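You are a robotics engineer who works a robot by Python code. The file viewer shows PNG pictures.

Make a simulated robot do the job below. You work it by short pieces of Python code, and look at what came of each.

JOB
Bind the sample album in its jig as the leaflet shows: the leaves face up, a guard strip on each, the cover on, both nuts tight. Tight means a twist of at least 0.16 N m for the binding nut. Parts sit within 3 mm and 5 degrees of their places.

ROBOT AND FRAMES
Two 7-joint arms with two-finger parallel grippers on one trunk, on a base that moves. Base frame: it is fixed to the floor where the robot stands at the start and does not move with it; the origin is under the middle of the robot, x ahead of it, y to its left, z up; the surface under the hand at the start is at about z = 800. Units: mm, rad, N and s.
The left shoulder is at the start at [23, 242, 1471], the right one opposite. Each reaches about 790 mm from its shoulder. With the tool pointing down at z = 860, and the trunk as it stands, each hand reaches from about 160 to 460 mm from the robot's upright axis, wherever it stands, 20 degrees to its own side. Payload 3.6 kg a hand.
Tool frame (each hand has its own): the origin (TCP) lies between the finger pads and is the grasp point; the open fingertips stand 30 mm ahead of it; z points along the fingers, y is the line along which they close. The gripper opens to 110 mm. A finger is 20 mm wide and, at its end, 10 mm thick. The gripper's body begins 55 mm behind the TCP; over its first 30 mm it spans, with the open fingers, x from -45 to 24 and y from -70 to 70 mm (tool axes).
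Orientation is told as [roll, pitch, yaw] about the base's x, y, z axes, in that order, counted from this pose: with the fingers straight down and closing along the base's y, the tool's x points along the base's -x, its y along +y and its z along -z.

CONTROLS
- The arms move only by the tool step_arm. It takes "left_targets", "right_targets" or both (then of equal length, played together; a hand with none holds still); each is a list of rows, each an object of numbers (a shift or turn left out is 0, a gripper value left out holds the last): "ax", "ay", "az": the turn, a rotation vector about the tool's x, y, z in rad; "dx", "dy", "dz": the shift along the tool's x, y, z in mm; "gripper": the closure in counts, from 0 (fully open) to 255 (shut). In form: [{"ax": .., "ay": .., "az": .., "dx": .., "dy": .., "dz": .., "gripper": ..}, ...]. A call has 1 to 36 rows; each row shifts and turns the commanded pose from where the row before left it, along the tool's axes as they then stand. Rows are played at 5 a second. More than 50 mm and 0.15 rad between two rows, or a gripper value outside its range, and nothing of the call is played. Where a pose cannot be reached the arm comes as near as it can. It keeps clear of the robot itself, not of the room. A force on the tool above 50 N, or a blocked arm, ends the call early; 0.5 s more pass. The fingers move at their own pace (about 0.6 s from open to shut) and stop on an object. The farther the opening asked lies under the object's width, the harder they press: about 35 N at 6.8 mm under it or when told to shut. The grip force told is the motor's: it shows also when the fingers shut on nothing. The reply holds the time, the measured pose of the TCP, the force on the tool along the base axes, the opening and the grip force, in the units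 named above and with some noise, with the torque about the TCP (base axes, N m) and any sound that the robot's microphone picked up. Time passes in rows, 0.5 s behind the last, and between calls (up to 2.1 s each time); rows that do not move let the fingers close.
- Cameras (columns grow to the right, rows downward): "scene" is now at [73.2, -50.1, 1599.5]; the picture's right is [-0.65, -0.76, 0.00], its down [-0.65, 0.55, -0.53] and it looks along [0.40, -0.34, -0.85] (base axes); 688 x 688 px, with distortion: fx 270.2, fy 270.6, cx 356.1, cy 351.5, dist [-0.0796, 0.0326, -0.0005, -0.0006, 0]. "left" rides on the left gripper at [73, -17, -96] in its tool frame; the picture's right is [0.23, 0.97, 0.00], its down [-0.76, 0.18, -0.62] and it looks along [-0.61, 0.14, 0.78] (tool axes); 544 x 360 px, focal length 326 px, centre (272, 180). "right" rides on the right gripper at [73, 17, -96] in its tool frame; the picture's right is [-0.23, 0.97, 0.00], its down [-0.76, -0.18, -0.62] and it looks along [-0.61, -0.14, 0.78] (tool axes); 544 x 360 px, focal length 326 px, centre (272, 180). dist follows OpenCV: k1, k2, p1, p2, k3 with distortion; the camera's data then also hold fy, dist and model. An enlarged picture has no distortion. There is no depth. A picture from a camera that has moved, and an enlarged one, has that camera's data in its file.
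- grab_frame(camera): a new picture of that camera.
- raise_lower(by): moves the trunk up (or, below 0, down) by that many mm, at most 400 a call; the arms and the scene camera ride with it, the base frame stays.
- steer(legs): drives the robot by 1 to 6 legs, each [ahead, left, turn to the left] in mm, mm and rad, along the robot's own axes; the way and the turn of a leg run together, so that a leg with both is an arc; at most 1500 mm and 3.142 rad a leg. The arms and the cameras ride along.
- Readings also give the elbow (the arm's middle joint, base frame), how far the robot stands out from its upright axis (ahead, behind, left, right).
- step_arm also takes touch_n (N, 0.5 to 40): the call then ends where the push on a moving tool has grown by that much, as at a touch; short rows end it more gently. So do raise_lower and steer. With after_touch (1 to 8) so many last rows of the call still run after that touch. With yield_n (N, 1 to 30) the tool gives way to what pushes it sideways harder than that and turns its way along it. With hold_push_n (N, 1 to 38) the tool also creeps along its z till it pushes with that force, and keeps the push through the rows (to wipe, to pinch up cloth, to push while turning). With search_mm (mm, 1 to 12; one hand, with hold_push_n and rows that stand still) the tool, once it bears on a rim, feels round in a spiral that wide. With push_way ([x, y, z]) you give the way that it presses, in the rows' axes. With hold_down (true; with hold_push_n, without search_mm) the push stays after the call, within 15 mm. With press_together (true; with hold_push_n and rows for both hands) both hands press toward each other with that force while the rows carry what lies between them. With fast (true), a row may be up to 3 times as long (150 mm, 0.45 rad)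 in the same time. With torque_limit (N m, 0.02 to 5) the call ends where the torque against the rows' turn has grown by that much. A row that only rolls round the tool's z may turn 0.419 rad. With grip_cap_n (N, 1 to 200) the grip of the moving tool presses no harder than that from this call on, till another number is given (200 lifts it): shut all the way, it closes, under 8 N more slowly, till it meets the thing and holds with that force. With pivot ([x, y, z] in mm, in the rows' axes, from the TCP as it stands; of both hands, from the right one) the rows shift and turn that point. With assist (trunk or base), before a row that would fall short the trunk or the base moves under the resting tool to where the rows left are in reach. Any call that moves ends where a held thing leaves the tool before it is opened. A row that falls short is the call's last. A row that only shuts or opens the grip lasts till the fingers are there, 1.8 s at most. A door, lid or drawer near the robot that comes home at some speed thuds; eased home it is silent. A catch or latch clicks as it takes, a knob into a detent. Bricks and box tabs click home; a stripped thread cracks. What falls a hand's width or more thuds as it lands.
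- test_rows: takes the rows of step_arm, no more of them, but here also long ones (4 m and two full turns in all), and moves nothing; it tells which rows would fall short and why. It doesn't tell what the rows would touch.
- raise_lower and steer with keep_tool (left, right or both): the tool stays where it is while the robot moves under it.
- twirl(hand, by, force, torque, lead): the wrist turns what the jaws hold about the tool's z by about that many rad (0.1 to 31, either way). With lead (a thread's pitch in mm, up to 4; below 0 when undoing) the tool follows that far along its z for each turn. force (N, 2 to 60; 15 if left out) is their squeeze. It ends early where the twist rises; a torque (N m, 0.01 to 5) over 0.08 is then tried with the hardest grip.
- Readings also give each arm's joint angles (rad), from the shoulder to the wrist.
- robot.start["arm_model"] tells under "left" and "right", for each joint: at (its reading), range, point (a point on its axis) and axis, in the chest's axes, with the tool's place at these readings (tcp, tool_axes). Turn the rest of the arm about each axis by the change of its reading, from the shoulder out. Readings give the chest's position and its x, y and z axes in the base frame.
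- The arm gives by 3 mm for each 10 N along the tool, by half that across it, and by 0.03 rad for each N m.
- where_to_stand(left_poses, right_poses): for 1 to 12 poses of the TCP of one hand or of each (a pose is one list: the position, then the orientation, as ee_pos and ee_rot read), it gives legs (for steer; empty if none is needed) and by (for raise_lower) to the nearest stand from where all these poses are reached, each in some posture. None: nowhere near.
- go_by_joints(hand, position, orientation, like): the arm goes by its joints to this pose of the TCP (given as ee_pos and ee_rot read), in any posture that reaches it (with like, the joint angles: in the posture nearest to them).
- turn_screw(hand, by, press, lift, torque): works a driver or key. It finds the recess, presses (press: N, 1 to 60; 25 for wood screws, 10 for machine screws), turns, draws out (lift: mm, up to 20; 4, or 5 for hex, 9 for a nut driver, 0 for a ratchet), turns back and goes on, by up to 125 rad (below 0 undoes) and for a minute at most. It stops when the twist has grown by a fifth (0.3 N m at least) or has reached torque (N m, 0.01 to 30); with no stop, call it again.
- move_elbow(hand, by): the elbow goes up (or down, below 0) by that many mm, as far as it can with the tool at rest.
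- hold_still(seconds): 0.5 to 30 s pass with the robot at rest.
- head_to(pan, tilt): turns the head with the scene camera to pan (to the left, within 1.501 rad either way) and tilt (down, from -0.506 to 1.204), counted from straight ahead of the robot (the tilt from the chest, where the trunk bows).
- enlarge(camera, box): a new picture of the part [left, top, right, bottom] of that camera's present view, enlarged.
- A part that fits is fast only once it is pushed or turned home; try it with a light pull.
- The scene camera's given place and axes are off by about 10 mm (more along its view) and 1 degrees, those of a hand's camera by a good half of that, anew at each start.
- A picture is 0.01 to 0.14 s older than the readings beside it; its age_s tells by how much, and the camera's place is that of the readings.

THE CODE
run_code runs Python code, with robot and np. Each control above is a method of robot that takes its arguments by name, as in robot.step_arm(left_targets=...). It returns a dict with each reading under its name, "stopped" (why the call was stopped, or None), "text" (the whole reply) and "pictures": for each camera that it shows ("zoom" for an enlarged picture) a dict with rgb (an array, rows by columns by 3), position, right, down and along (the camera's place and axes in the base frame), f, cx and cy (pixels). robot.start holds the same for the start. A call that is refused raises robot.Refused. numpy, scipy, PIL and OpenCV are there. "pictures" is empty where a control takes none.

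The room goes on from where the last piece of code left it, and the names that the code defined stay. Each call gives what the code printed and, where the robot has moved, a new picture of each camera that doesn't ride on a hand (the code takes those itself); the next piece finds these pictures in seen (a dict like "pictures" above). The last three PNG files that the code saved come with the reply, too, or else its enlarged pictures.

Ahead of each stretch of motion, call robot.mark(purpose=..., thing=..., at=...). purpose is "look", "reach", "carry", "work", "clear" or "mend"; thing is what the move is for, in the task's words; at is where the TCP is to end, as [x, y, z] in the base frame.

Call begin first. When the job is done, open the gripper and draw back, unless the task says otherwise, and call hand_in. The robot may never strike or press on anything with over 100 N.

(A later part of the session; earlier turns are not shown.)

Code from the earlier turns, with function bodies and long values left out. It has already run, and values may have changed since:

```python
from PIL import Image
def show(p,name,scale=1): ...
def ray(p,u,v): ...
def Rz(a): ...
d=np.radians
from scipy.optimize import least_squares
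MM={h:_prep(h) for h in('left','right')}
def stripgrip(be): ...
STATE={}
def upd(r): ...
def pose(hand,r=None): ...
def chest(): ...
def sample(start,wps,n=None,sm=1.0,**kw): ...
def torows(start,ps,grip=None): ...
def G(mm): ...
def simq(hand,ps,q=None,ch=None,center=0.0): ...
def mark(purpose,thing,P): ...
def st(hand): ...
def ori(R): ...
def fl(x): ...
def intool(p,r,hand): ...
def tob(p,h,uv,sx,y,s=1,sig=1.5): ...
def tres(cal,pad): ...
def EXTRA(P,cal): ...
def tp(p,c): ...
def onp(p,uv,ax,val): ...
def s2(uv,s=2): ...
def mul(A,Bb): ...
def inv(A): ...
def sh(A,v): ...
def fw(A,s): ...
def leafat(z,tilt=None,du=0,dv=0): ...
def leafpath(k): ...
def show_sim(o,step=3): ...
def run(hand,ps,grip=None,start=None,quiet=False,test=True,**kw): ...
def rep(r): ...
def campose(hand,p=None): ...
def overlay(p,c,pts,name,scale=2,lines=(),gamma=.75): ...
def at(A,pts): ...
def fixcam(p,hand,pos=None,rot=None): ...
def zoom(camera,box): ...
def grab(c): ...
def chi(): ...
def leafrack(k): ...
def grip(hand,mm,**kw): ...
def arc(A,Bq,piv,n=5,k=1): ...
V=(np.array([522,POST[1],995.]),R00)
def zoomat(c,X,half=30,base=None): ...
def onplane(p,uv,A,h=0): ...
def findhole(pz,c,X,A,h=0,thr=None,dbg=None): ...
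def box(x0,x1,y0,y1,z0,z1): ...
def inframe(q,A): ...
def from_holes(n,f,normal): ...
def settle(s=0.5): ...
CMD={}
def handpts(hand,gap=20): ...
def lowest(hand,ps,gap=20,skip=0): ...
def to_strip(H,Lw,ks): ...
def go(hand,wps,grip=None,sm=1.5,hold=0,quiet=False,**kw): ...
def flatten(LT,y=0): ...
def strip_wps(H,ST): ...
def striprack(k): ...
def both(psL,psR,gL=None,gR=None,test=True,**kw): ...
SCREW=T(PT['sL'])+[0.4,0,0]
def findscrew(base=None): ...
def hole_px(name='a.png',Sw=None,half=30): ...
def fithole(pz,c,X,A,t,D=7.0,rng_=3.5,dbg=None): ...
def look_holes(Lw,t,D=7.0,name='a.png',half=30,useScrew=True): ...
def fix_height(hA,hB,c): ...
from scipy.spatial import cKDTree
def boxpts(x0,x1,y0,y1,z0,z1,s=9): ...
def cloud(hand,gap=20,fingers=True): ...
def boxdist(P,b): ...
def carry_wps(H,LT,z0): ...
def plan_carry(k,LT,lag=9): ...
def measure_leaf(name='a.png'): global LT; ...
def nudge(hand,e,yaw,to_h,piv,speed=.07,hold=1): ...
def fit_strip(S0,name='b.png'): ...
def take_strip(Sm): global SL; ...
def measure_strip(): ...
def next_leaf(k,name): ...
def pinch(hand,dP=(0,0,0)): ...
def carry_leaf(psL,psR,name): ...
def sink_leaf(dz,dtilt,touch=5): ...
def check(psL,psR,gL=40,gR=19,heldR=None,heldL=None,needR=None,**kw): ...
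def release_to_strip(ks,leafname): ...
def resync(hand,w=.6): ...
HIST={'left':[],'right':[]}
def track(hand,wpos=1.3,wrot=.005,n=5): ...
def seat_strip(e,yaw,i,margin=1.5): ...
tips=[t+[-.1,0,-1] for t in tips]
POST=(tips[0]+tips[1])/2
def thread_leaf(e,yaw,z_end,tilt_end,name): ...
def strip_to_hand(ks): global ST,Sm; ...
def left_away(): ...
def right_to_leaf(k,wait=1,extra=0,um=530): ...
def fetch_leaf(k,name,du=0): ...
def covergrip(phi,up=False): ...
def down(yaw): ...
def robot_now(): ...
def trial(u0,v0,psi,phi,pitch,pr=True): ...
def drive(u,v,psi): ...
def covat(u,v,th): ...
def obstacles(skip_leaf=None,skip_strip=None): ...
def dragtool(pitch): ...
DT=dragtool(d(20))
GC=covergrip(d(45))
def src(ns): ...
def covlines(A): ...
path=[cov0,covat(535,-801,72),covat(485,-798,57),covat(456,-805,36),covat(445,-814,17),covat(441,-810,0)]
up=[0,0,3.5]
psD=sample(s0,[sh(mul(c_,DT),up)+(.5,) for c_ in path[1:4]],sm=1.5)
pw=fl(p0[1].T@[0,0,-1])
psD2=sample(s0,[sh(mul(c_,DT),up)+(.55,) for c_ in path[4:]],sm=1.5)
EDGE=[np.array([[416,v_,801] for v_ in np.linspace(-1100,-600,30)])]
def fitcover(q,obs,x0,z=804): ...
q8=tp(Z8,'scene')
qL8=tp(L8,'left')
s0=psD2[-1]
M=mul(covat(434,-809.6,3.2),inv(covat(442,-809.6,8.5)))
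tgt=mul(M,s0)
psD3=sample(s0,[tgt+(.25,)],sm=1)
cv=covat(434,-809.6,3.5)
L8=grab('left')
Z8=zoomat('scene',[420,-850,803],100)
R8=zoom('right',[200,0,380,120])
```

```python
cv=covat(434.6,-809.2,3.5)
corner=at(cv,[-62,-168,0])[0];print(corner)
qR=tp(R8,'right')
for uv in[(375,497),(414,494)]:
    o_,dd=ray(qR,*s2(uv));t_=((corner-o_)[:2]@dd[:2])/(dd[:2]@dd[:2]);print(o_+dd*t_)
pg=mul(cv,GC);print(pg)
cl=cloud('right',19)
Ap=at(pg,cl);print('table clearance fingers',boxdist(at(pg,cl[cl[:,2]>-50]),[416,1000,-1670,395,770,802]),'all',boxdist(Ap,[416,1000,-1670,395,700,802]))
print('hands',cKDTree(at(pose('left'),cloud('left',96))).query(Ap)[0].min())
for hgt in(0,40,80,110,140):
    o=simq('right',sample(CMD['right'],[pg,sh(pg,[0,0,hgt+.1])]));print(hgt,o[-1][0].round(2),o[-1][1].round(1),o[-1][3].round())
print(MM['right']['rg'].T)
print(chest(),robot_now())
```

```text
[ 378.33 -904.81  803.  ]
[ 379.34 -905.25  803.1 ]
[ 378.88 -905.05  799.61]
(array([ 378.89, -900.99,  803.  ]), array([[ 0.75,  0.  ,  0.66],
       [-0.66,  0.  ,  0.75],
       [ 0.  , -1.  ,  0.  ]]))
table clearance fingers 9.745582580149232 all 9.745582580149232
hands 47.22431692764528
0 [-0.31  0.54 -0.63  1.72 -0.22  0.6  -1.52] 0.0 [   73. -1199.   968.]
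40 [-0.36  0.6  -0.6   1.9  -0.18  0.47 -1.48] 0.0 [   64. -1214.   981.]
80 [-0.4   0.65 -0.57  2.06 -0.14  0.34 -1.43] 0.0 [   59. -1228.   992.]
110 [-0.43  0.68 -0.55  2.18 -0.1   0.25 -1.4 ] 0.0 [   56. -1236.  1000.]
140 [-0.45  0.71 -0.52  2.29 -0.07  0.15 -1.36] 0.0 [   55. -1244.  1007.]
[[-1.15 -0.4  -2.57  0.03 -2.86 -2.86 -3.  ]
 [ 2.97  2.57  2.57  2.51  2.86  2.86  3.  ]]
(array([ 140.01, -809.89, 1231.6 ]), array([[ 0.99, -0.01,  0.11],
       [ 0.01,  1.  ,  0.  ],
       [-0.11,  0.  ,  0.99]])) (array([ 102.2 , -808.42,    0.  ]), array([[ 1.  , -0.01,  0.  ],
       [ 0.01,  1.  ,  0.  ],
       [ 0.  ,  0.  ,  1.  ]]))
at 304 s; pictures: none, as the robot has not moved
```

```python
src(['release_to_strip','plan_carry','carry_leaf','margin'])
CHrel=mul(inv(robot_now()),chest())
def chest_at(u,v,psi,dz=0): return sh(mul((np.array([u,v,0.]),Rz(d(psi))),CHrel),[0,0,dz])
def mg(hand,q):
    rg=MM[hand]['rg'];return float(np.minimum(q-rg[:,0],rg[:,1]-q).min())
qR0=simq('right',sample(CMD['right'],[pg,sh(pg,[0,0,90])]))[-1][0];qL0=np.array(STATE['left_joint angles'])
print(V)
for u_,v_,ps_ in[(100,-80,0),(100,-120,0),(130,-80,0),(130,-120,0),(130,-160,0),(100,-160,0),(160,-120,0),(70,-120,0)]:
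    Mv=mul((np.array([u_,v_,0.]),Rz(d(ps_))),inv(robot_now()));ch=chest_at(u_,v_,ps_)
    sR=mul(Mv,sh(pg,[0,0,90]));sL=mul(Mv,sh(pose('left'),[0,0,120]))
    oR=simq('right',sample(sR,[mul(leafat(890,d(6)),GC),mul(leafat(853,d(8)),GC)]),qR0,ch)
    oL=simq('left',sample(sL,[V]),qL0,ch)
    print(u_,v_,'R',oR[-1][0].round(2),round(max(o[1] for o in oR),1),'minq6',round(min(abs(o[0][5]) for o in oR),2),'| L',oL[-1][0].round(2),round(max(o[1] for o in oL),1),'elbow v',round(max(o[3][1] for o in oL)))
```

```text
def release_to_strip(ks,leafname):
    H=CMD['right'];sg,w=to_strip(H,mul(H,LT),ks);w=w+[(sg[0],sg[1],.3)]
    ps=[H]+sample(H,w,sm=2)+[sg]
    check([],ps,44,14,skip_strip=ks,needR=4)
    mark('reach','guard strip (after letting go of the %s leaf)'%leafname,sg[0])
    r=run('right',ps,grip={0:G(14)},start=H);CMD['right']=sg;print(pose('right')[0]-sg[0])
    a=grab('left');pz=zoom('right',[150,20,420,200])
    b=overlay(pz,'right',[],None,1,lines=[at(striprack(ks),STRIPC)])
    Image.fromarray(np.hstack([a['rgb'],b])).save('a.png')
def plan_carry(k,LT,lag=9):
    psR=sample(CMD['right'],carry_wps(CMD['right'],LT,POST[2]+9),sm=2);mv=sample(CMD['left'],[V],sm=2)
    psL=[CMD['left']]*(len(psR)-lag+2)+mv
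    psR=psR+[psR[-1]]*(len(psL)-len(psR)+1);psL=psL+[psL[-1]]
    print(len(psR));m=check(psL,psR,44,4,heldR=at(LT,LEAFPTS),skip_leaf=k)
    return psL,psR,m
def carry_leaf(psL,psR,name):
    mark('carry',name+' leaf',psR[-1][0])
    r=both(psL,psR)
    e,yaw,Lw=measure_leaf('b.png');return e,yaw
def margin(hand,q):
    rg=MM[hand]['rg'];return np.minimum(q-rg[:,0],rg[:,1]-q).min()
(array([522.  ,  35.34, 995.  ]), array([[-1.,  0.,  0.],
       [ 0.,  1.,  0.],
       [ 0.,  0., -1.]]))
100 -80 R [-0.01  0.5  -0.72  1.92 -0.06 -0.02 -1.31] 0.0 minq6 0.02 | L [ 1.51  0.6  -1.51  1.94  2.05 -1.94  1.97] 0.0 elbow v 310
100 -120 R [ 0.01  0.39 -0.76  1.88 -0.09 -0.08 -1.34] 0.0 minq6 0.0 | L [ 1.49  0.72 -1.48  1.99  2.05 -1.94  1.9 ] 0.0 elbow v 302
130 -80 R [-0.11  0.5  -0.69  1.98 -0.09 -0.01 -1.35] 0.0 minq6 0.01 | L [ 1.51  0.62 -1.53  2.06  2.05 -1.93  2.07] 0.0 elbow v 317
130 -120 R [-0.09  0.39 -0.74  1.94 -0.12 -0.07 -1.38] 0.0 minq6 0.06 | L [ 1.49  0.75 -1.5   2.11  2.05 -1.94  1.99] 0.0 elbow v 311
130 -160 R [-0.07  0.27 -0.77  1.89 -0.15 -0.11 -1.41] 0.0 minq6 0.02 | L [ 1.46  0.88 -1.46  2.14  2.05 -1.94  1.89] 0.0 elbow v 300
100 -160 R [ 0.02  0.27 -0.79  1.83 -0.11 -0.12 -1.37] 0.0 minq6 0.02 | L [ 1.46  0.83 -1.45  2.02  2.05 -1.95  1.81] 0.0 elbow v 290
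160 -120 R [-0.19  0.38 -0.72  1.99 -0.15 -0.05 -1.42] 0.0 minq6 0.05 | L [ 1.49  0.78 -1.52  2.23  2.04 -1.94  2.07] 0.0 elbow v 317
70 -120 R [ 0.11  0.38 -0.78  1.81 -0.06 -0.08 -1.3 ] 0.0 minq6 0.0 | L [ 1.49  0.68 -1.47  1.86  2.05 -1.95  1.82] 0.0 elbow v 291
at 304 s; pictures: none, as the robot has not moved
```

```python
pg=sh(mul(cv,GC),[0,0,-1.4])
mark('reach','cover',pg[0])
r=go('right',[fw(pg,-45)+(.8,),fw(pg,-15)+(.4,),pg+(.25,)],sm=1.5,hold=1)
print(pose('right')[0]-pg[0]);st('left');print(STATE.get('left_still pressing with'))
R8=zoom('right',[170,20,410,180]);show(R8,'c.png',2)
Z8=zoomat('scene',[400,-880,803],60)
overlay(Z8,'scene',[],'b.png',1,covlines(cv)+EDGE)
```

```text
right P [ 378.08 -900.71  803.  ] z [ 0.66  0.75 -0.  ] x [ 0.75 -0.66  0.  ] gap 19.3 gf 0.2 F [-0.44  0.23 -0.1 ] q [-0.31  0.54 -0.63  1.73 -0.23  0.59 -1.51] elbow [   71.72 -1195.48   967.3 ]
[-0.8   0.28  1.4 ]
left P [ 431.8  -810.19  836.3 ] z [-0.03 -0.35 -0.94] x [ 0.09  0.93 -0.35] gap 95.8 gf 0.0 F [ 0.35 -0.5  10.5 ] q [ 0.88  0.41 -1.4   1.9   1.37 -1.52  0.15] elbow [ 364.95 -466.19 1019.1 ]
11
at 306 s; pictures: scene, c.png, b.png
```

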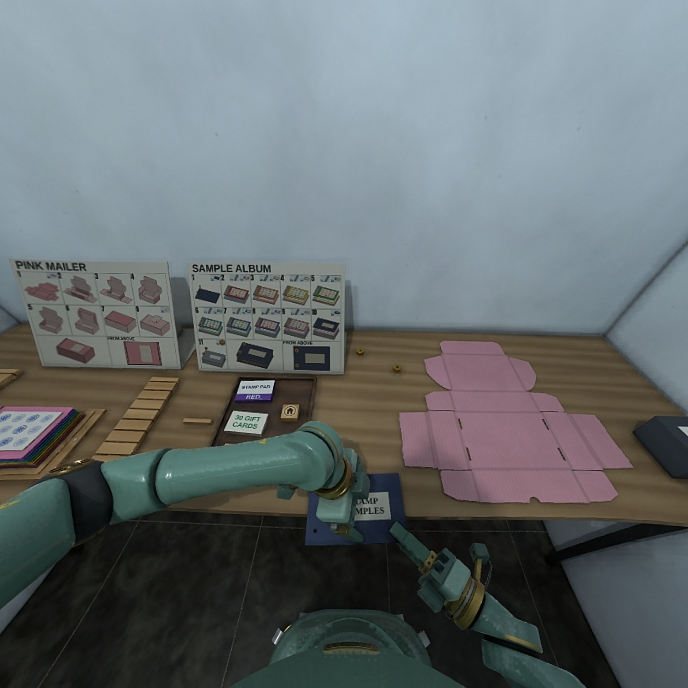

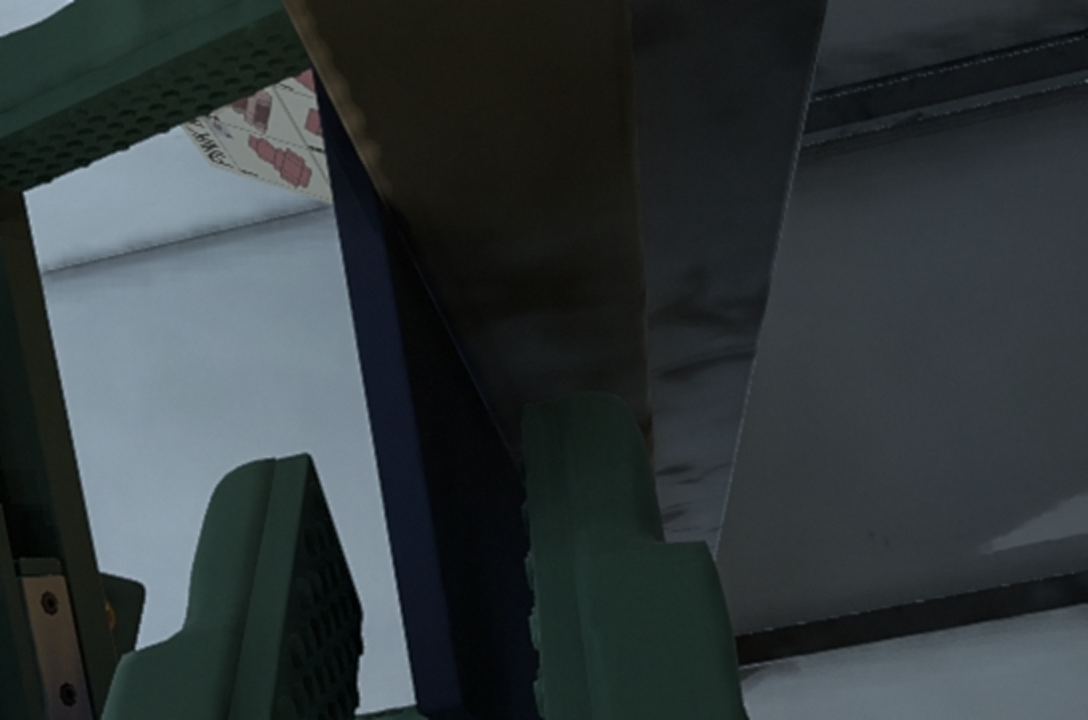

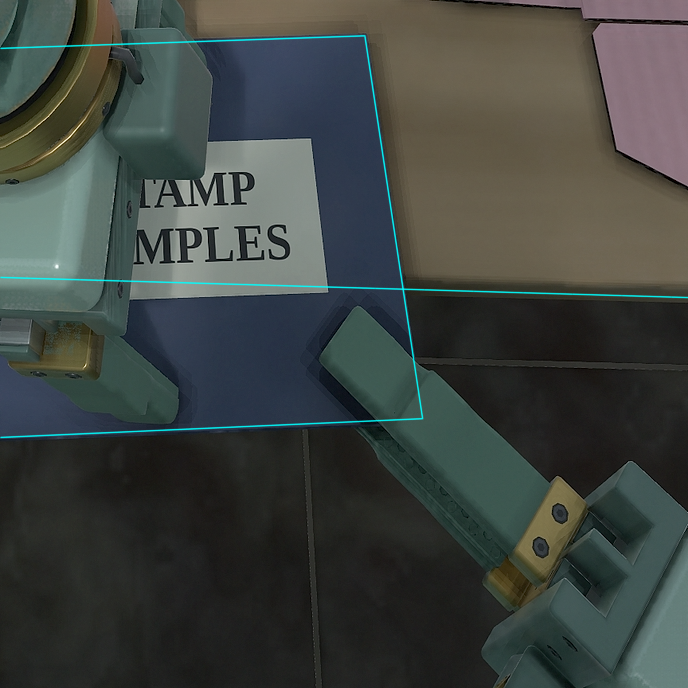

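```python
r=pinch('right');print(STATE['right_torque'])
assert 0.5<STATE['right_finger_gap']<5
CMD['left']=pose('left');HIST['left'].clear()
tgt=sh(CMD['left'],[10,15,45])
mark('clear','cover',tgt[0])
r=go('left',[sh(CMD['left'],[0,0,15])+(.5,),tgt+(.8,)],sm=1)
st('right');print(STATE['right_torque'])
Z8=zoomat('scene',[420,-830,803],80);H=pose('right')
overlay(Z8,'scene',[],'b.png',1.5,covlines(cv)+EDGE)
```

```text
right P [ 378.79 -901.04  802.1 ] z [ 0.66  0.75 -0.  ] x [ 0.75 -0.66  0.  ] gap 3.4 gf 34.8 F [-0.24  0.99  0.4 ] q [-0.31  0.54 -0.63  1.72 -0.24  0.6  -1.51] elbow [   71.72 -1195.48   967.3 ]
[0.09, 0.0, 0.0]
left P [ 441.7 -795.5  876.4] z [-0.03 -0.34 -0.94] x [ 0.1   0.93 -0.34] gap 95.8 gf 0.0 F [-0.5  -0.12 -1.1 ] q [ 0.97  0.47 -1.37  1.99  1.5  -1.6   0.21] elbow [ 378.11 -449.74 1041.3 ]
right P [ 379.61 -900.66  803.  ] z [ 0.66  0.75 -0.  ] x [ 0.75 -0.66  0.  ] gap 3.4 gf 34.8 F [-0.06 -0.58 -0.5 ] q [-0.31  0.54 -0.63  1.73 -0.23  0.59 -1.51] elbow [   71.72 -1195.48   967.3 ]
[-0.03, 0.06, -0.07]
at 308 s; pictures: scene, b.png
```

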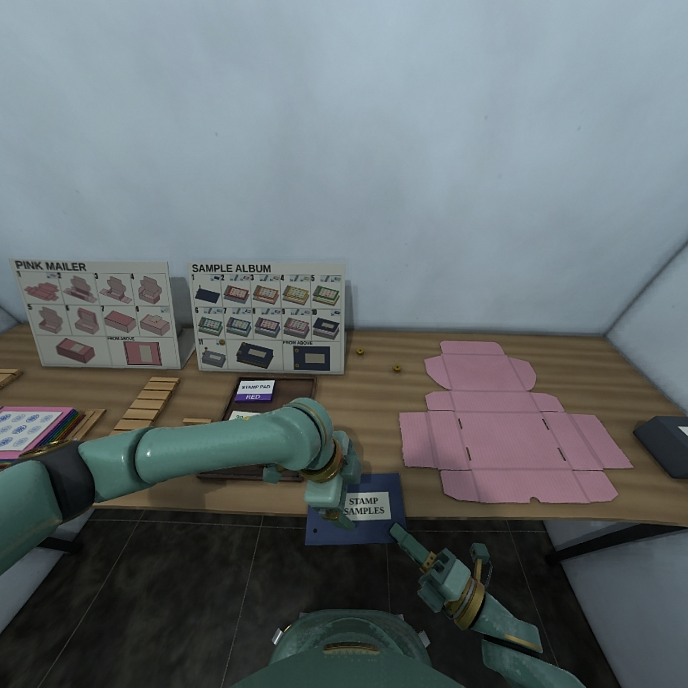

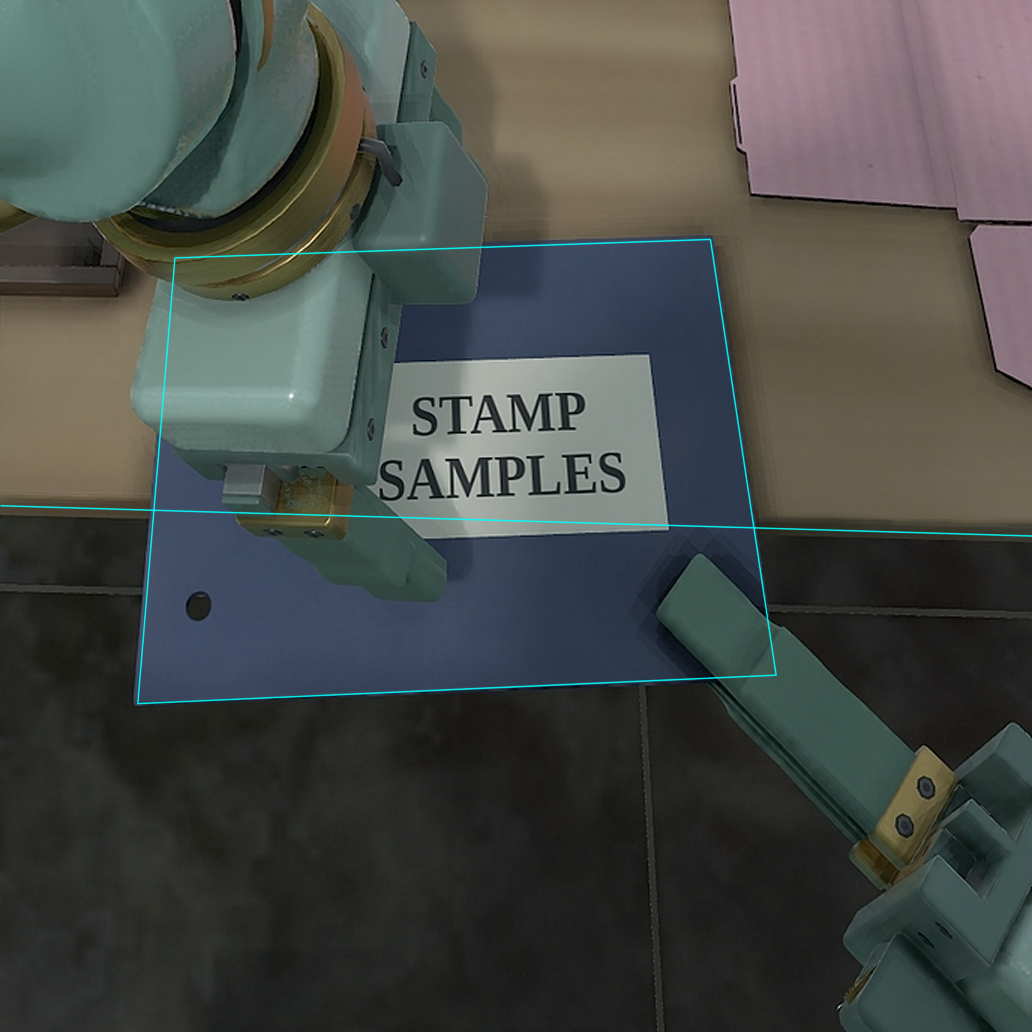

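```python
CT=mul(inv(sh(pg,[0,0,0])),sh(cv,[0,0,-1.4]));LT=CT;print(CT)
S9=grab('scene')
Zn2=zoomat('scene',[875,-814,806],18,S9);Zn1=zoomat('scene',[804.5,-921,806],18,S9)
Image.fromarray(np.hstack([Zn2['rgb'],Zn1['rgb']])).save('a.png')
Zn3=zoom('scene',[290,255,420,385]);show(Zn3,'b.png',1.5)
Zn4=zoom('scene',[190,290,300,400]);show(Zn4,'c.png',1.5)
```

```text
(array([-72.83,   0.  , 159.4 ]), array([[ 0.71, -0.71,  0.  ],
       [ 0.  ,  0.  , -1.  ],
       [ 0.71,  0.71,  0.  ]]))
at 308 s; pictures: a.png, b.png, c.png
```

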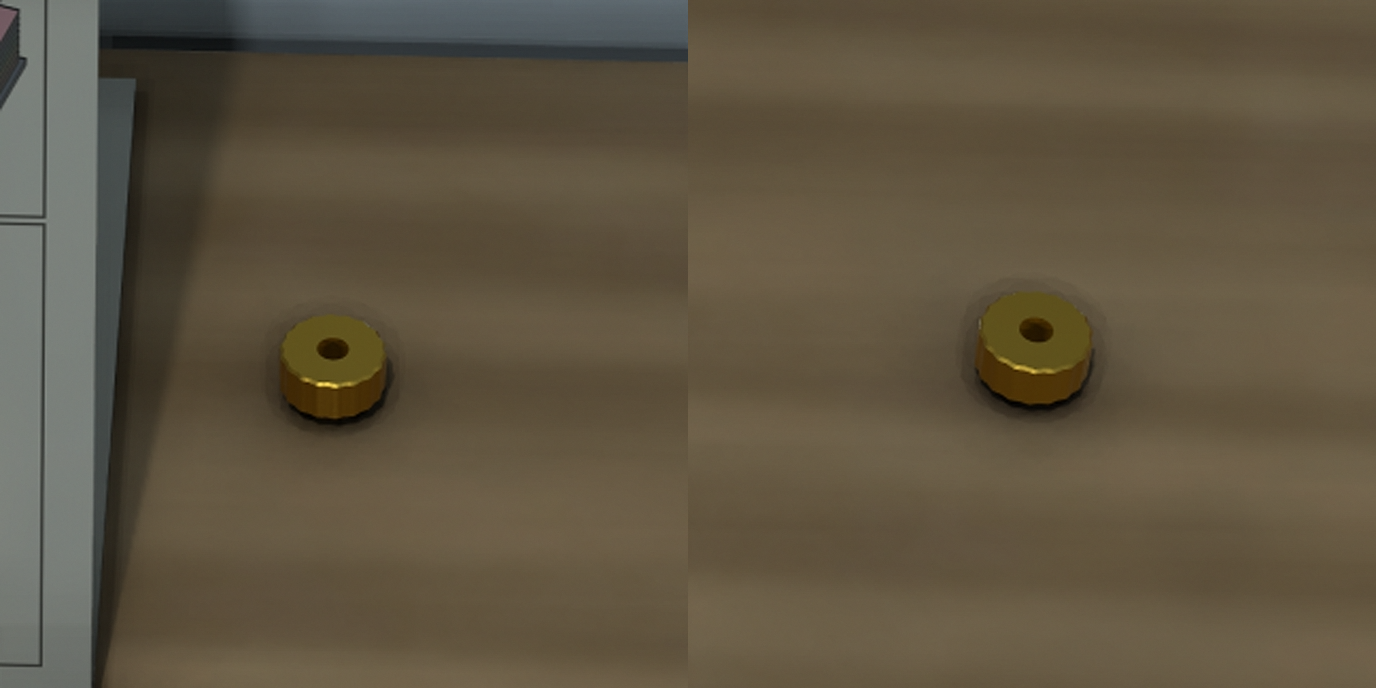

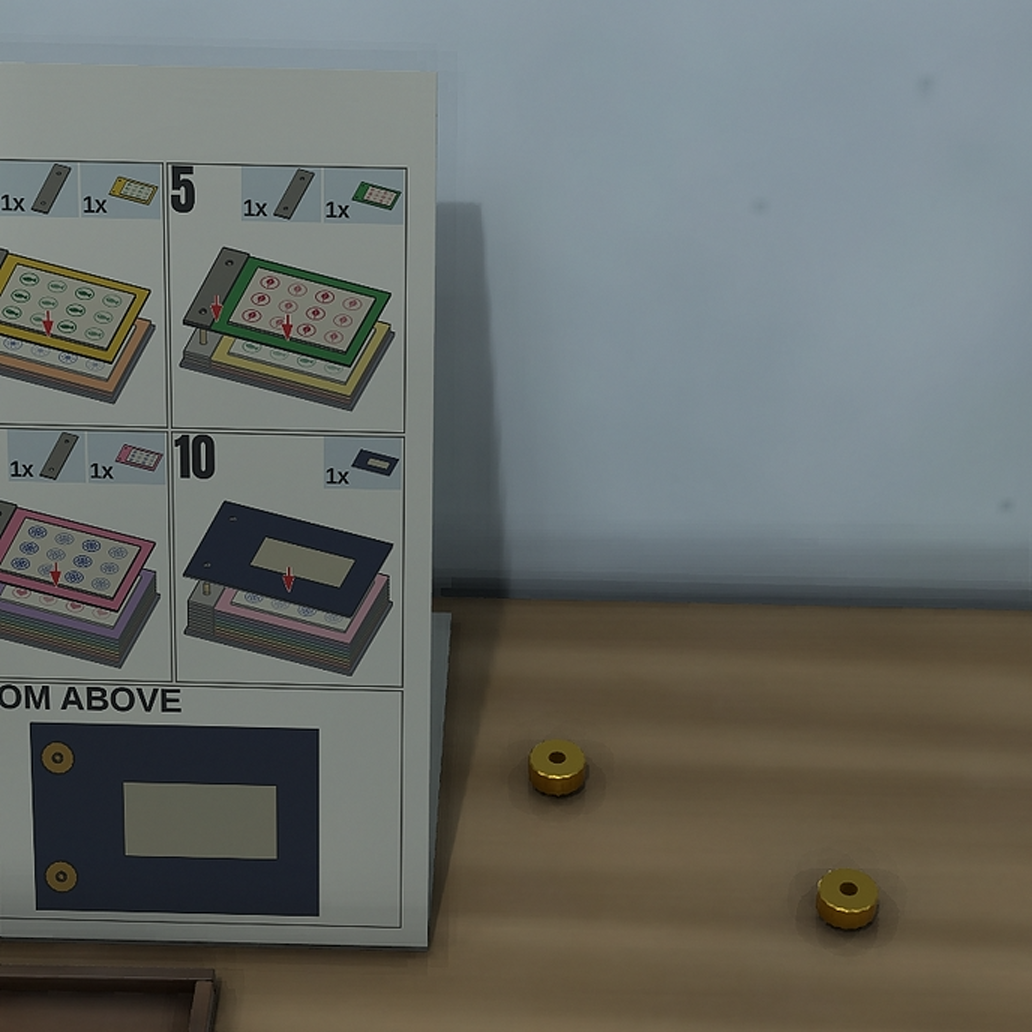

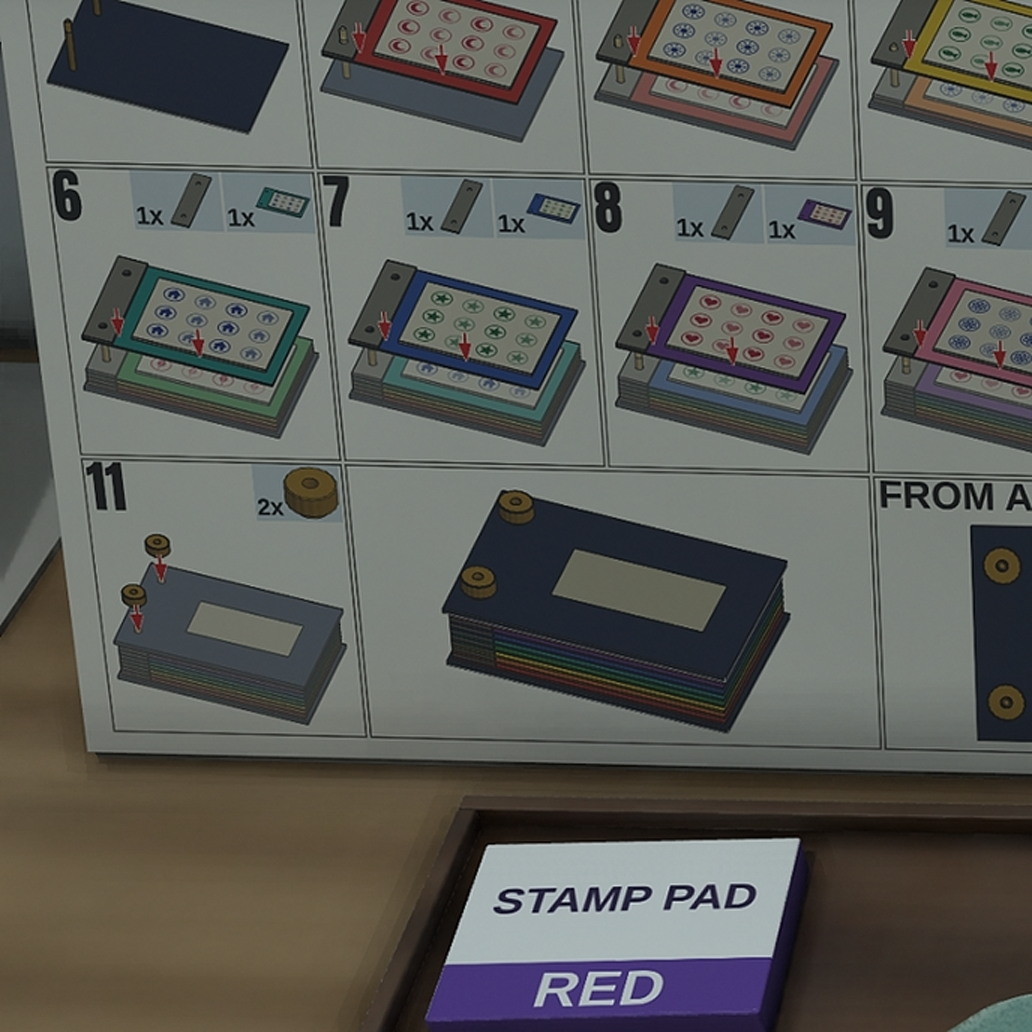

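```python
for Zq_,c_,l_,r_2,tp_,bt_ in((Zn2,(333,348),(281,352),(386,352),(333,385),(333,418)),(Zn1,(1036-688,329),(979-688,333),(1092-688,333),(1036-688,371),(1034-688,405))):
    q_=tp(Zq_,'scene');b_=onp(q_,bt_,2,800.5);o_,dd=ray(q_,*tp_);t_=((b_-o_)[:2]@dd[:2])/(dd[:2]@dd[:2]);ht=(o_+dd*t_)[2]
    print('centre',onp(q_,c_,2,ht),'D',np.linalg.norm(onp(q_,l_,2,ht)-onp(q_,r_2,2,ht)),'top',ht)
q_=tp(Zn3,'scene')
print('leaflet foot',onp(q_,s2((428,947),1.5),2,801),'base rear',onp(q_,s2((451,614),1.5),2,803),'wall',onp(q_,s2((700,603),1.5),2,801))
b_=onp(q_,s2((428,947),1.5),2,801);print('top corner',onp(q_,s2((437,72),1.5),1,b_[1]),onp(q_,s2((437,72),1.5),2,1080))
mark('carry','cover',CMD['right'][0]+[0,0,110])
r=upd(robot.raise_lower(by=110));rep(r);print(r['text'])
st('left');st('right');print(chest())
```

```text
centre [ 871.58 -812.68  810.01] D 21.94716113730288 top 810.0142090580858
centre [ 804.85 -920.24  810.12] D 22.258152906918145 top 810.1183090435698
leaflet foot [ 779.22 -767.12  801.  ] base rear [ 966.61 -766.52  803.  ] wall [ 980.52 -873.03  801.  ]
top corner [ 922.41 -767.12 1065.87] [ 892.46 -768.93 1080.  ]
t: 310.0
left_ee_pos: [62.6, -909.1, 984.8]
left_ee_rot: [0.002, -0.351, -2.113]
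left_ft_force: [0.3, 0.1, -0.6]
left_torque: [0.01, 0.0, -0.01]
left_finger_gap: 95.8
left_finger_force: 0.0
left_joint angles: [1.075, 0.468, -1.534, 1.902, 1.539, -1.408, 0.134]
left_elbow: [154.6, -569.2, 1189.0]
right_ee_pos: [-39.6, -975.5, 911.1]
right_ee_rot: [-1.569, 0.0, 1.976]
right_ft_force: [0.0, 0.0, -0.5]
right_torque: [-0.07, 0.05, 0.02]
right_finger_gap: 3.4
right_finger_force: 35.2
right_joint angles: [-0.368, 0.454, -0.517, 1.689, -0.508, 0.604, -1.264]
right_elbow: [-456.5, -1085.8, 1064.1]
trunk travel left (down, up): [-454.0, 309.0]
robot x, y, heading: [-251.2, -775.2, -0.424]
stands out: [410.0, 311.0, 414.0, 441.0]
chest position: [-238.0, -781.5, 1340.0]
chest axes: [[0.9086, -0.4152, -0.0458], [0.4156, 0.9095, 0.0001], [0.0416, -0.0191, 0.999]]
head pan, tilt: [-0.002, 0.75]
left P [ 443.06 -796.29  984.8 ] z [-0.03 -0.34 -0.94] x [ 0.1   0.93 -0.34] gap 95.8 gf 0.0 F [ 0.23  0.22 -0.6 ] q [ 1.07  0.47 -1.53  1.9   1.54 -1.41  0.13] elbow [ 381.87 -449.52 1189.  ]
right P [ 378.78 -899.83  911.1 ] z [ 0.66  0.75 -0.  ] x [ 0.75 -0.66  0.  ] gap 3.4 gf 35.2 F [ 0.   0.  -0.5] q [-0.37  0.45 -0.52  1.69 -0.51  0.6  -1.26] elbow [   48.29 -1176.87  1064.1 ]
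(array([ 116.73, -808.55, 1340.  ]), array([[ 1.  , -0.01,  0.05],
       [ 0.01,  1.  ,  0.  ],
       [-0.05,  0.  ,  1.  ]]))
at 310 s; pictures: scene
```

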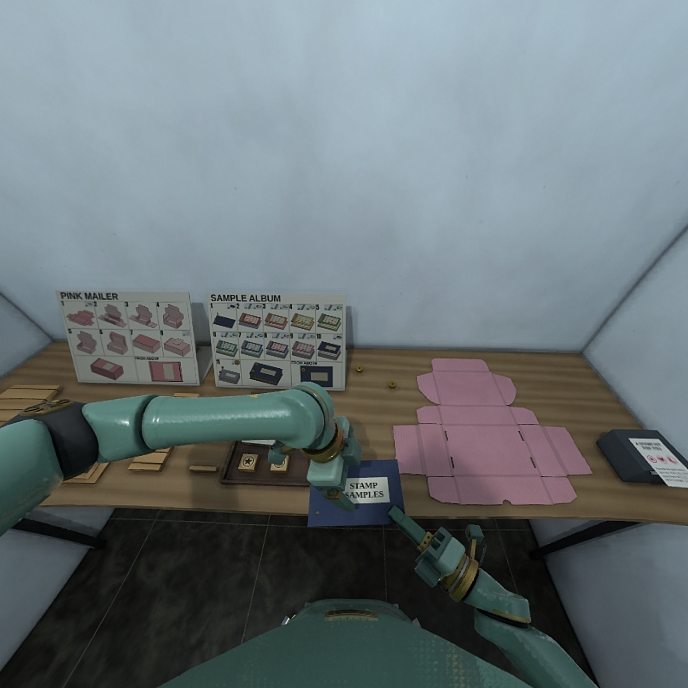

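```python
NUTS=[np.array([804.9,-920.2,805.5]),np.array([871.6,-812.7,805.5])]
CMD['left']=pose('left');CMD['right']=pose('right');HIST['left'].clear();HIST['right'].clear()
CHrel=mul(inv(robot_now()),chest())
qR0=np.array(STATE['right_joint angles']);qL0=np.array(STATE['left_joint angles'])
for u_,v_,ps_ in[(130,-80,0),(130,-120,0),(130,-160,0),(160,-120,0),(160,-90,0),(190,-120,0)]:
    Mv=mul((np.array([u_,v_,0.]),Rz(d(ps_))),inv(robot_now()));ch=chest_at(u_,v_,ps_)
    sR=mul(Mv,CMD['right']);sL=mul(Mv,CMD['left'])
    oR=simq('right',sample(sR,[mul(leafat(890,d(5)),GC),mul(leafat(853,d(8)),GC),fw(mul(leafat(853,d(8)),GC),-60)]),qR0,ch)
    oL=simq('left',sample(sL,[V]),qL0,ch)
    print(u_,v_,'R',oR[-3][0].round(2),round(max(o[1] for o in oR),1),'minq6',round(min(abs(o[0][5]) for o in oR),2),'| L',oL[-1][0].round(2),round(max(o[1] for o in oL),1),'elbow v',round(max(o[3][1] for o in oL)),mul(sR,CT)[0].round())
Z9=zoomat('scene',[435,-810,911],90)
overlay(Z9,'scene',list(at(mul(pose('right'),CT),[[-40,0,0],[40,0,0]])),'b.png',1.5,covlines(mul(pose('right'),CT)))
R9=grab('right');overlay(R9,'right',[],'a.png',2,covlines(mul(pose('right'),CT)))
```

```text
130 -80 R [-0.14  0.31 -0.59  1.49 -0.55  0.43 -1.23] 0.0 minq6 0.4 | L [ 1.25  0.57 -1.62  1.85  1.72 -1.71  1.84] 0.0 elbow v 303 [459.  -9. 911.]
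130 -120 R [-0.13  0.22 -0.62  1.45 -0.56  0.38 -1.26] 0.0 minq6 0.35 | L [ 1.24  0.68 -1.61  1.89  1.71 -1.69  1.76] 0.0 elbow v 295 [459. -49. 911.]
130 -160 R [-0.11  0.11 -0.64  1.4  -0.58  0.35 -1.29] 0.0 minq6 0.32 | L [ 1.22  0.8  -1.59  1.92  1.71 -1.66  1.67] 0.0 elbow v 283 [459. -89. 911.]
160 -120 R [-0.21  0.22 -0.6   1.51 -0.57  0.39 -1.3 ] 0.0 minq6 0.37 | L [ 1.22  0.72 -1.62  2.01  1.68 -1.71  1.85] 0.0 elbow v 304 [489. -49. 911.]
160 -90 R [-0.23  0.29 -0.58  1.54 -0.56  0.43 -1.29] 0.0 minq6 0.4 | L [ 1.23  0.63 -1.63  1.98  1.69 -1.72  1.92] 0.0 elbow v 310 [489. -19. 911.]
190 -120 R [-0.3   0.22 -0.59  1.56 -0.58  0.41 -1.35] 0.0 minq6 0.39 | L [ 1.19  0.75 -1.63  2.12  1.65 -1.73  1.94] 0.0 elbow v 312 [519. -49. 911.]
at 310 s; pictures: b.png, a.png
```

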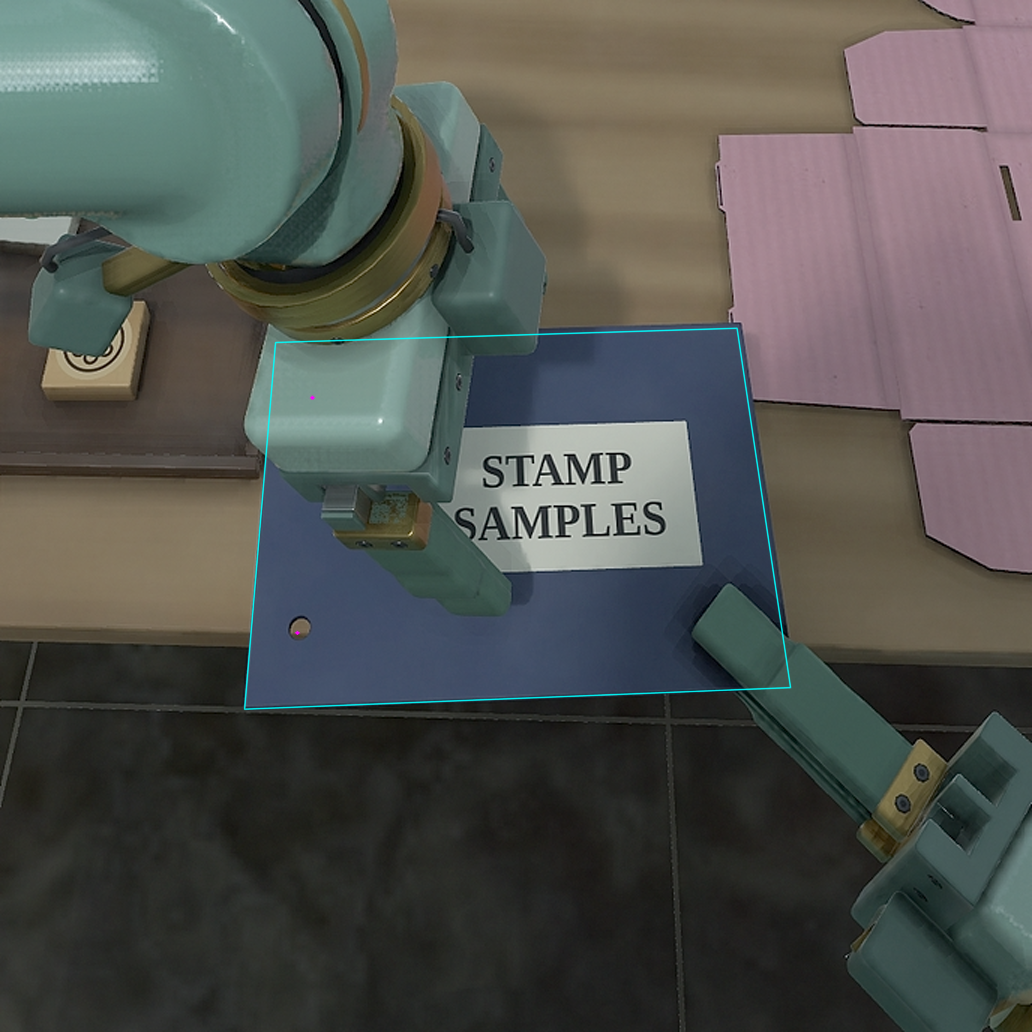

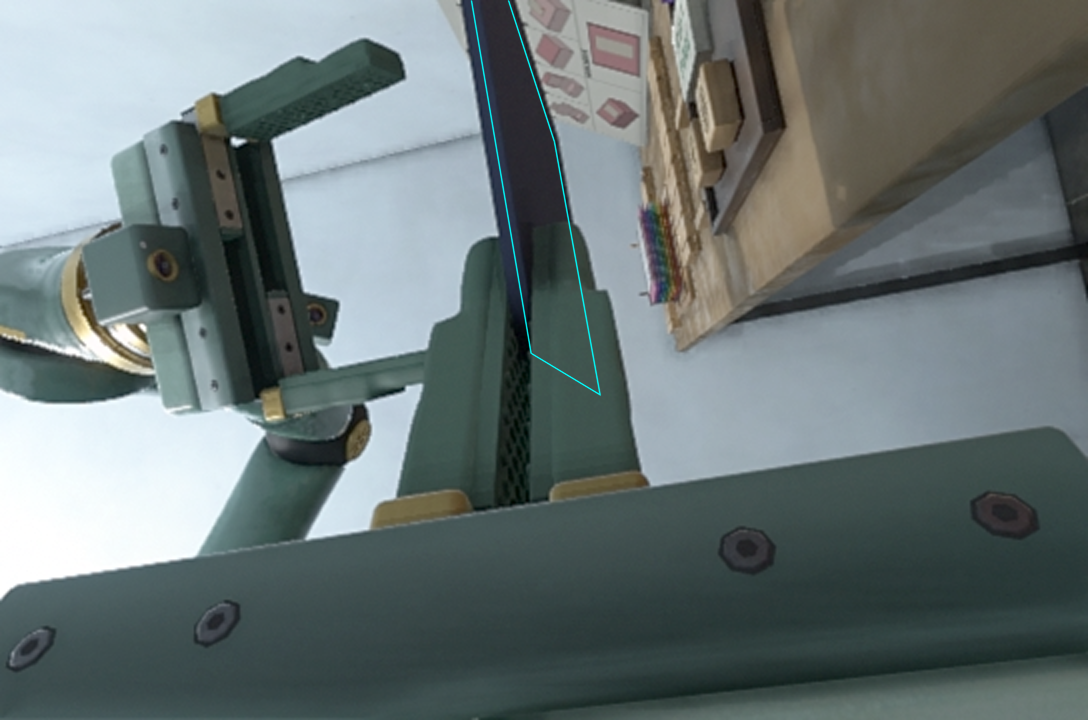

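```python
Mv=mul((np.array([160,-92,0.]),Rz(0)),inv(robot_now()))
mark('carry','cover',mul(Mv,CMD['right'])[0])
r=drive(160,-92,0)
CMD['left']=pose('left');CMD['right']=pose('right')
S10=grab('scene');Z10=zoomat('scene',[540,-20,850],90,S10)
overlay(Z10,'scene',list(tips)+[SCREW]+list(at(mul(pose('right'),CT),[[-40,0,0],[40,0,0]])),'b.png',1.5,covlines(mul(pose('right'),CT)))
L10=grab('left');overlay(L10,'left',list(tips)+[SCREW],'a.png',2,covlines(mul(pose('right'),CT)))
R10=grab('right');overlay(R10,'right',list(tips),'c.png',2,covlines(mul(pose('right'),CT)))
st('left');st('right')
```

```text
robot at [157.41 -98.54   0.  ] 0.2 [409.0, 301.0, 415.0, 441.0]
right [3.69 4.18 1.3 ] [1. 0. 5.]
left [2.44 5.61 1.8 ] [-1.  0.  5.]
left P [500.92 -84.51 986.6 ] z [-0.04 -0.34 -0.94] x [ 0.1   0.93 -0.34] gap 95.8 gf 0.0 F [ 0.56 -0.73  0.2 ] q [ 1.07  0.47 -1.53  1.9   1.54 -1.41  0.13] elbow [ 442.4   258.22 1191.8 ]
right P [ 436.75 -188.77  912.4 ] z [ 0.67  0.74 -0.  ] x [ 0.74 -0.67 -0.  ] gap 3.4 gf 34.9 F [-0.04  0.31 -0.4 ] q [-0.37  0.46 -0.52  1.69 -0.51  0.6  -1.26] elbow [ 102.81 -462.45 1070.2 ]
at 315 s; pictures: scene, b.png, a.png, c.png
```

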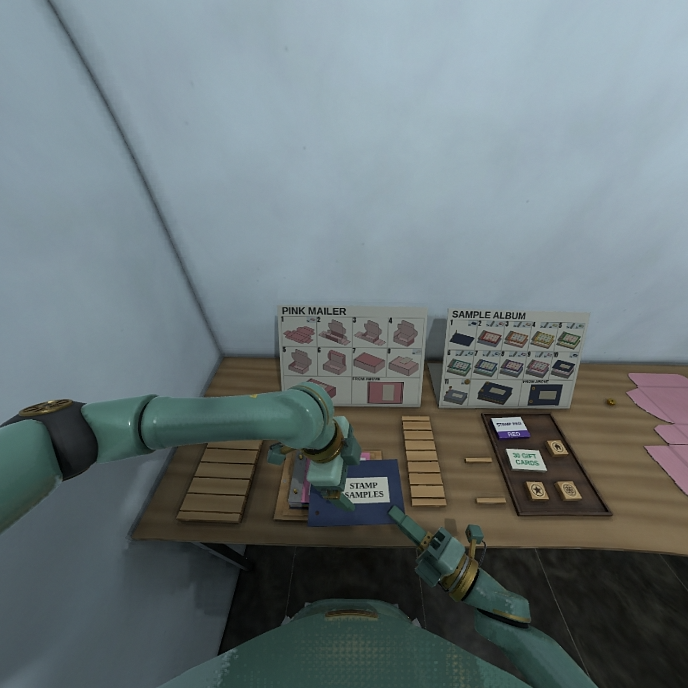

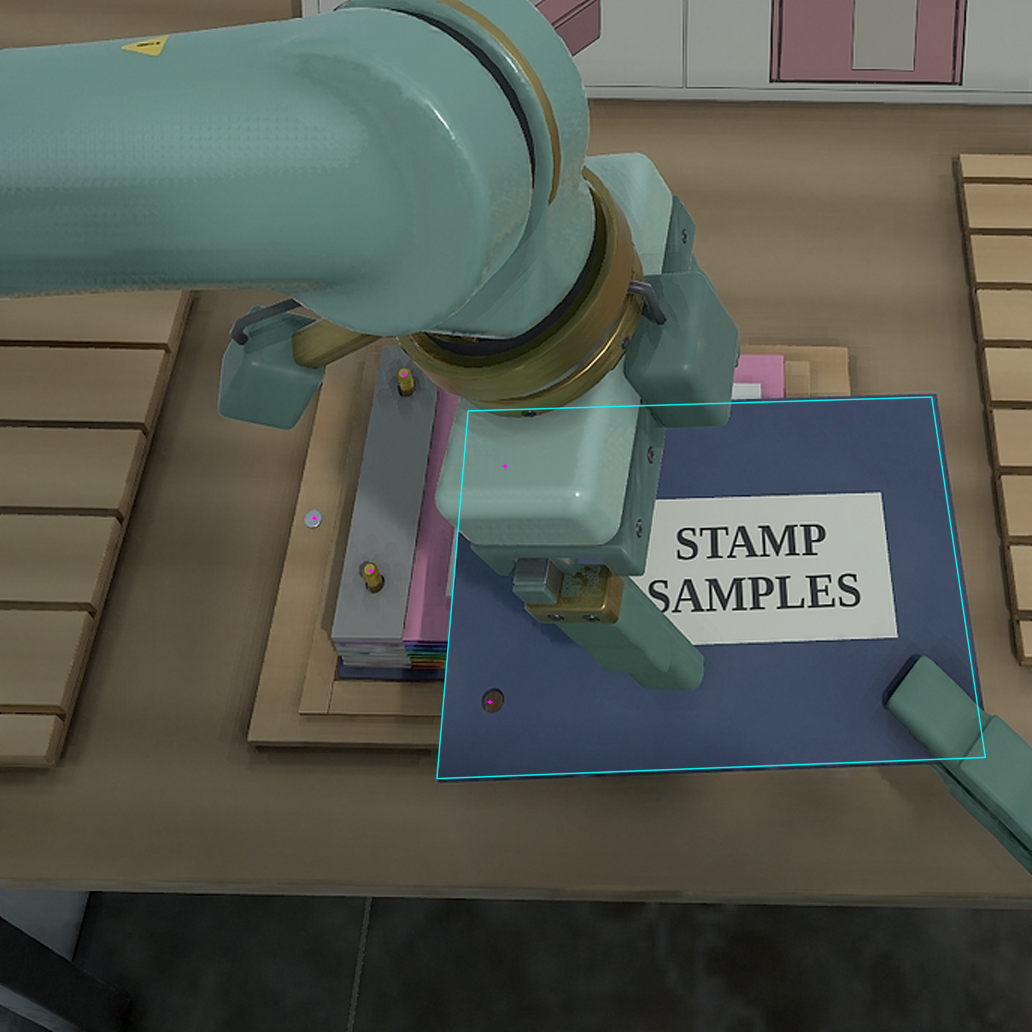

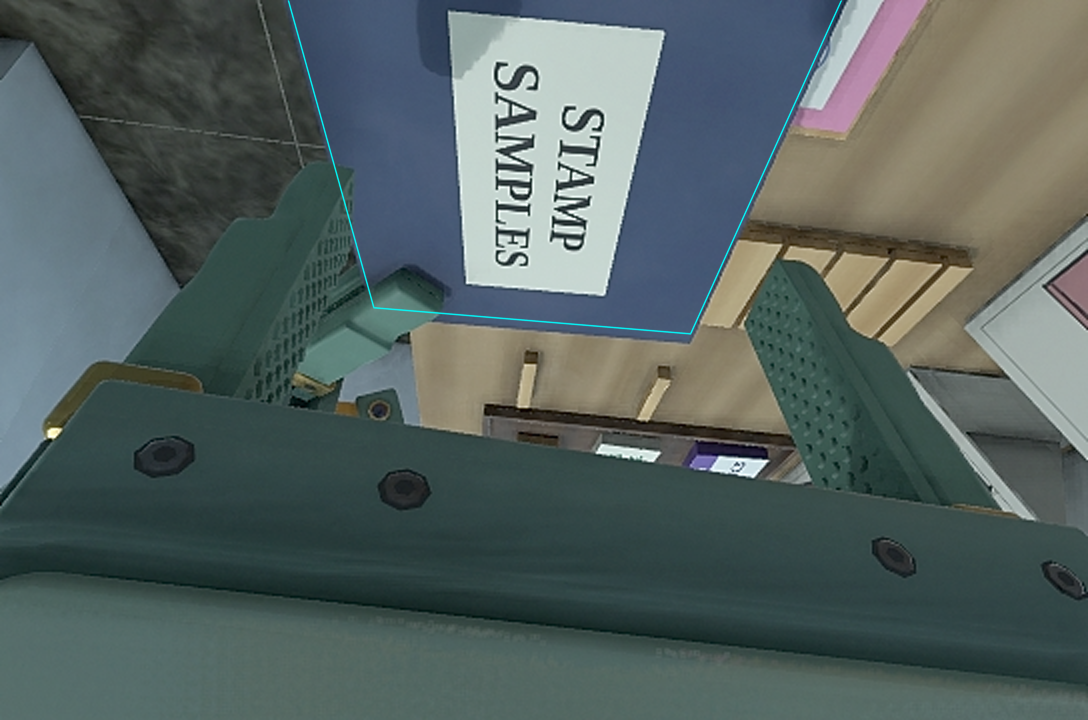

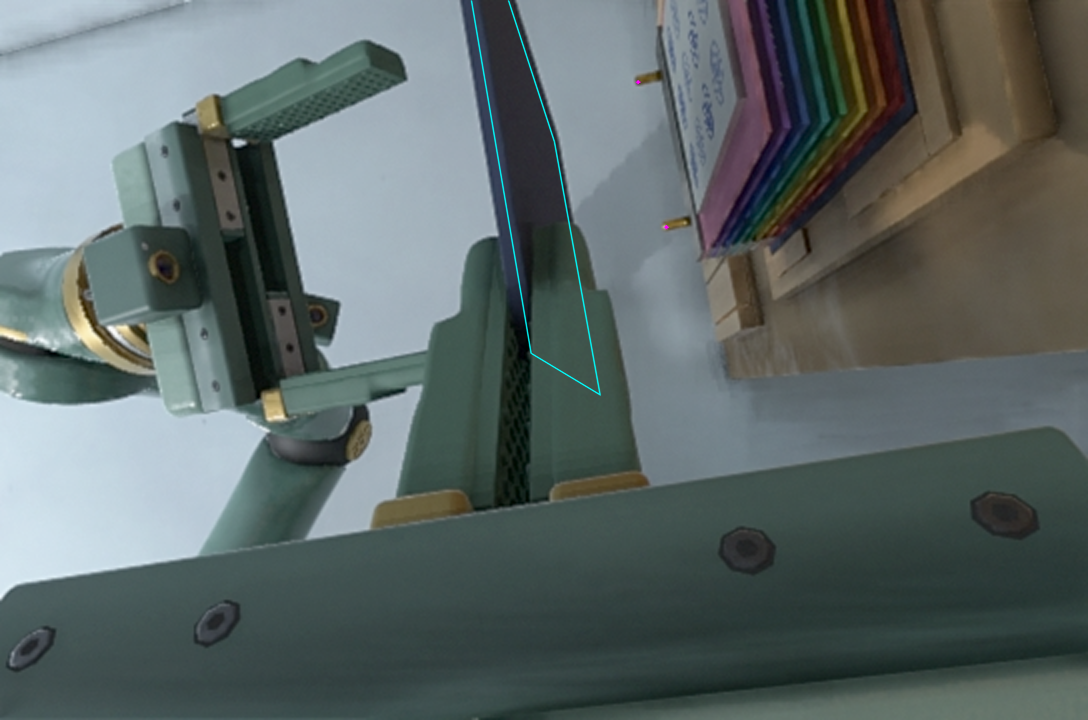

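```python
LT=CT;GCm=inv(CT)
tgtR=mul(leafat(POST[2]+11,d(3)),GCm)
psL=sample(CMD['left'],[V],sm=2)
n=len(psL)
psR=sample(CMD['right'],[sh(tgtR,[-6,-6,14])+(.5,),tgtR+(.2,)],n=n-1,sm=2)
psL=psL+[psL[-1]]
COVP=np.array([[x,y,0] for x in np.linspace(-62,62,14) for y in np.linspace(-168,16,20)])
check(psL,psR,96,4,heldR=at(CT,COVP));print(n)
mark('carry','cover',tgtR[0])
r=both(psL,psR)
def measure_cover(name='a.png'):
    H=pose('right');Lw=mul(H,CT)
    hA,hB,off=look_holes(Lw,3.3,7.1,name);c=tp(grab('left'),'left')['position'];a,b=fix_height(hA,hB,c)
    e=(a+b)/2-off-POST;yaw=np.arctan2((b-a)[1],(b-a)[0])-np.arctan2(*(tips[1]-tips[0])[[1,0]])
    print('cover-posts',e,'yaw mrad',round(yaw*1000,1),'by readings',Lw[0]-POST)
    return e,yaw,Lw
e,yaw,Lw=measure_cover('b.png')
L10=grab('left');overlay(L10,'left',list(tips)+[SCREW],'a.png',2,covlines(Lw))
R10=zoom('right',[200,0,380,120]);overlay(R10,'right',list(tips),'c.png',2,covlines(Lw))
```

```text
hands 43 | left  | right 13:post0 11:post0 10:post0 10:post0 10:post0
16
left P [520.69  35.25 993.6 ] z [-0.  0. -1.] x [-1. -0.  0.] gap 95.8 gf 0.0 F [-0.76  0.2  -0.3 ] q [ 1.23  0.64 -1.64  1.98  1.69 -1.71  1.9 ] elbow [ 436.27  307.27 1239.7 ]
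right P [ 486.11 -129.91  883.1 ] z [ 0.71  0.71 -0.04] x [ 0.71 -0.7   0.04] gap 3.4 gf 35.5 F [-0.71  0.33 -0.2 ] q [-0.21  0.25 -0.57  1.49 -0.55  0.5  -1.29] elbow [ 143.65 -404.28 1037.8 ]
screw off [-0.98 -0.64  0.  ] [7.6 7.6] | holes-posts [ 1.07 -1.77  9.31] [ 0.97 -1.74  9.23] spacing 79.8 1.33 0.84
cover-posts [ 1.26 -1.7   8.71] yaw mrad 0.3 by readings [ 0.34 -0.8   9.18]
at 318 s; pictures: scene, b.png, a.png, c.png
```

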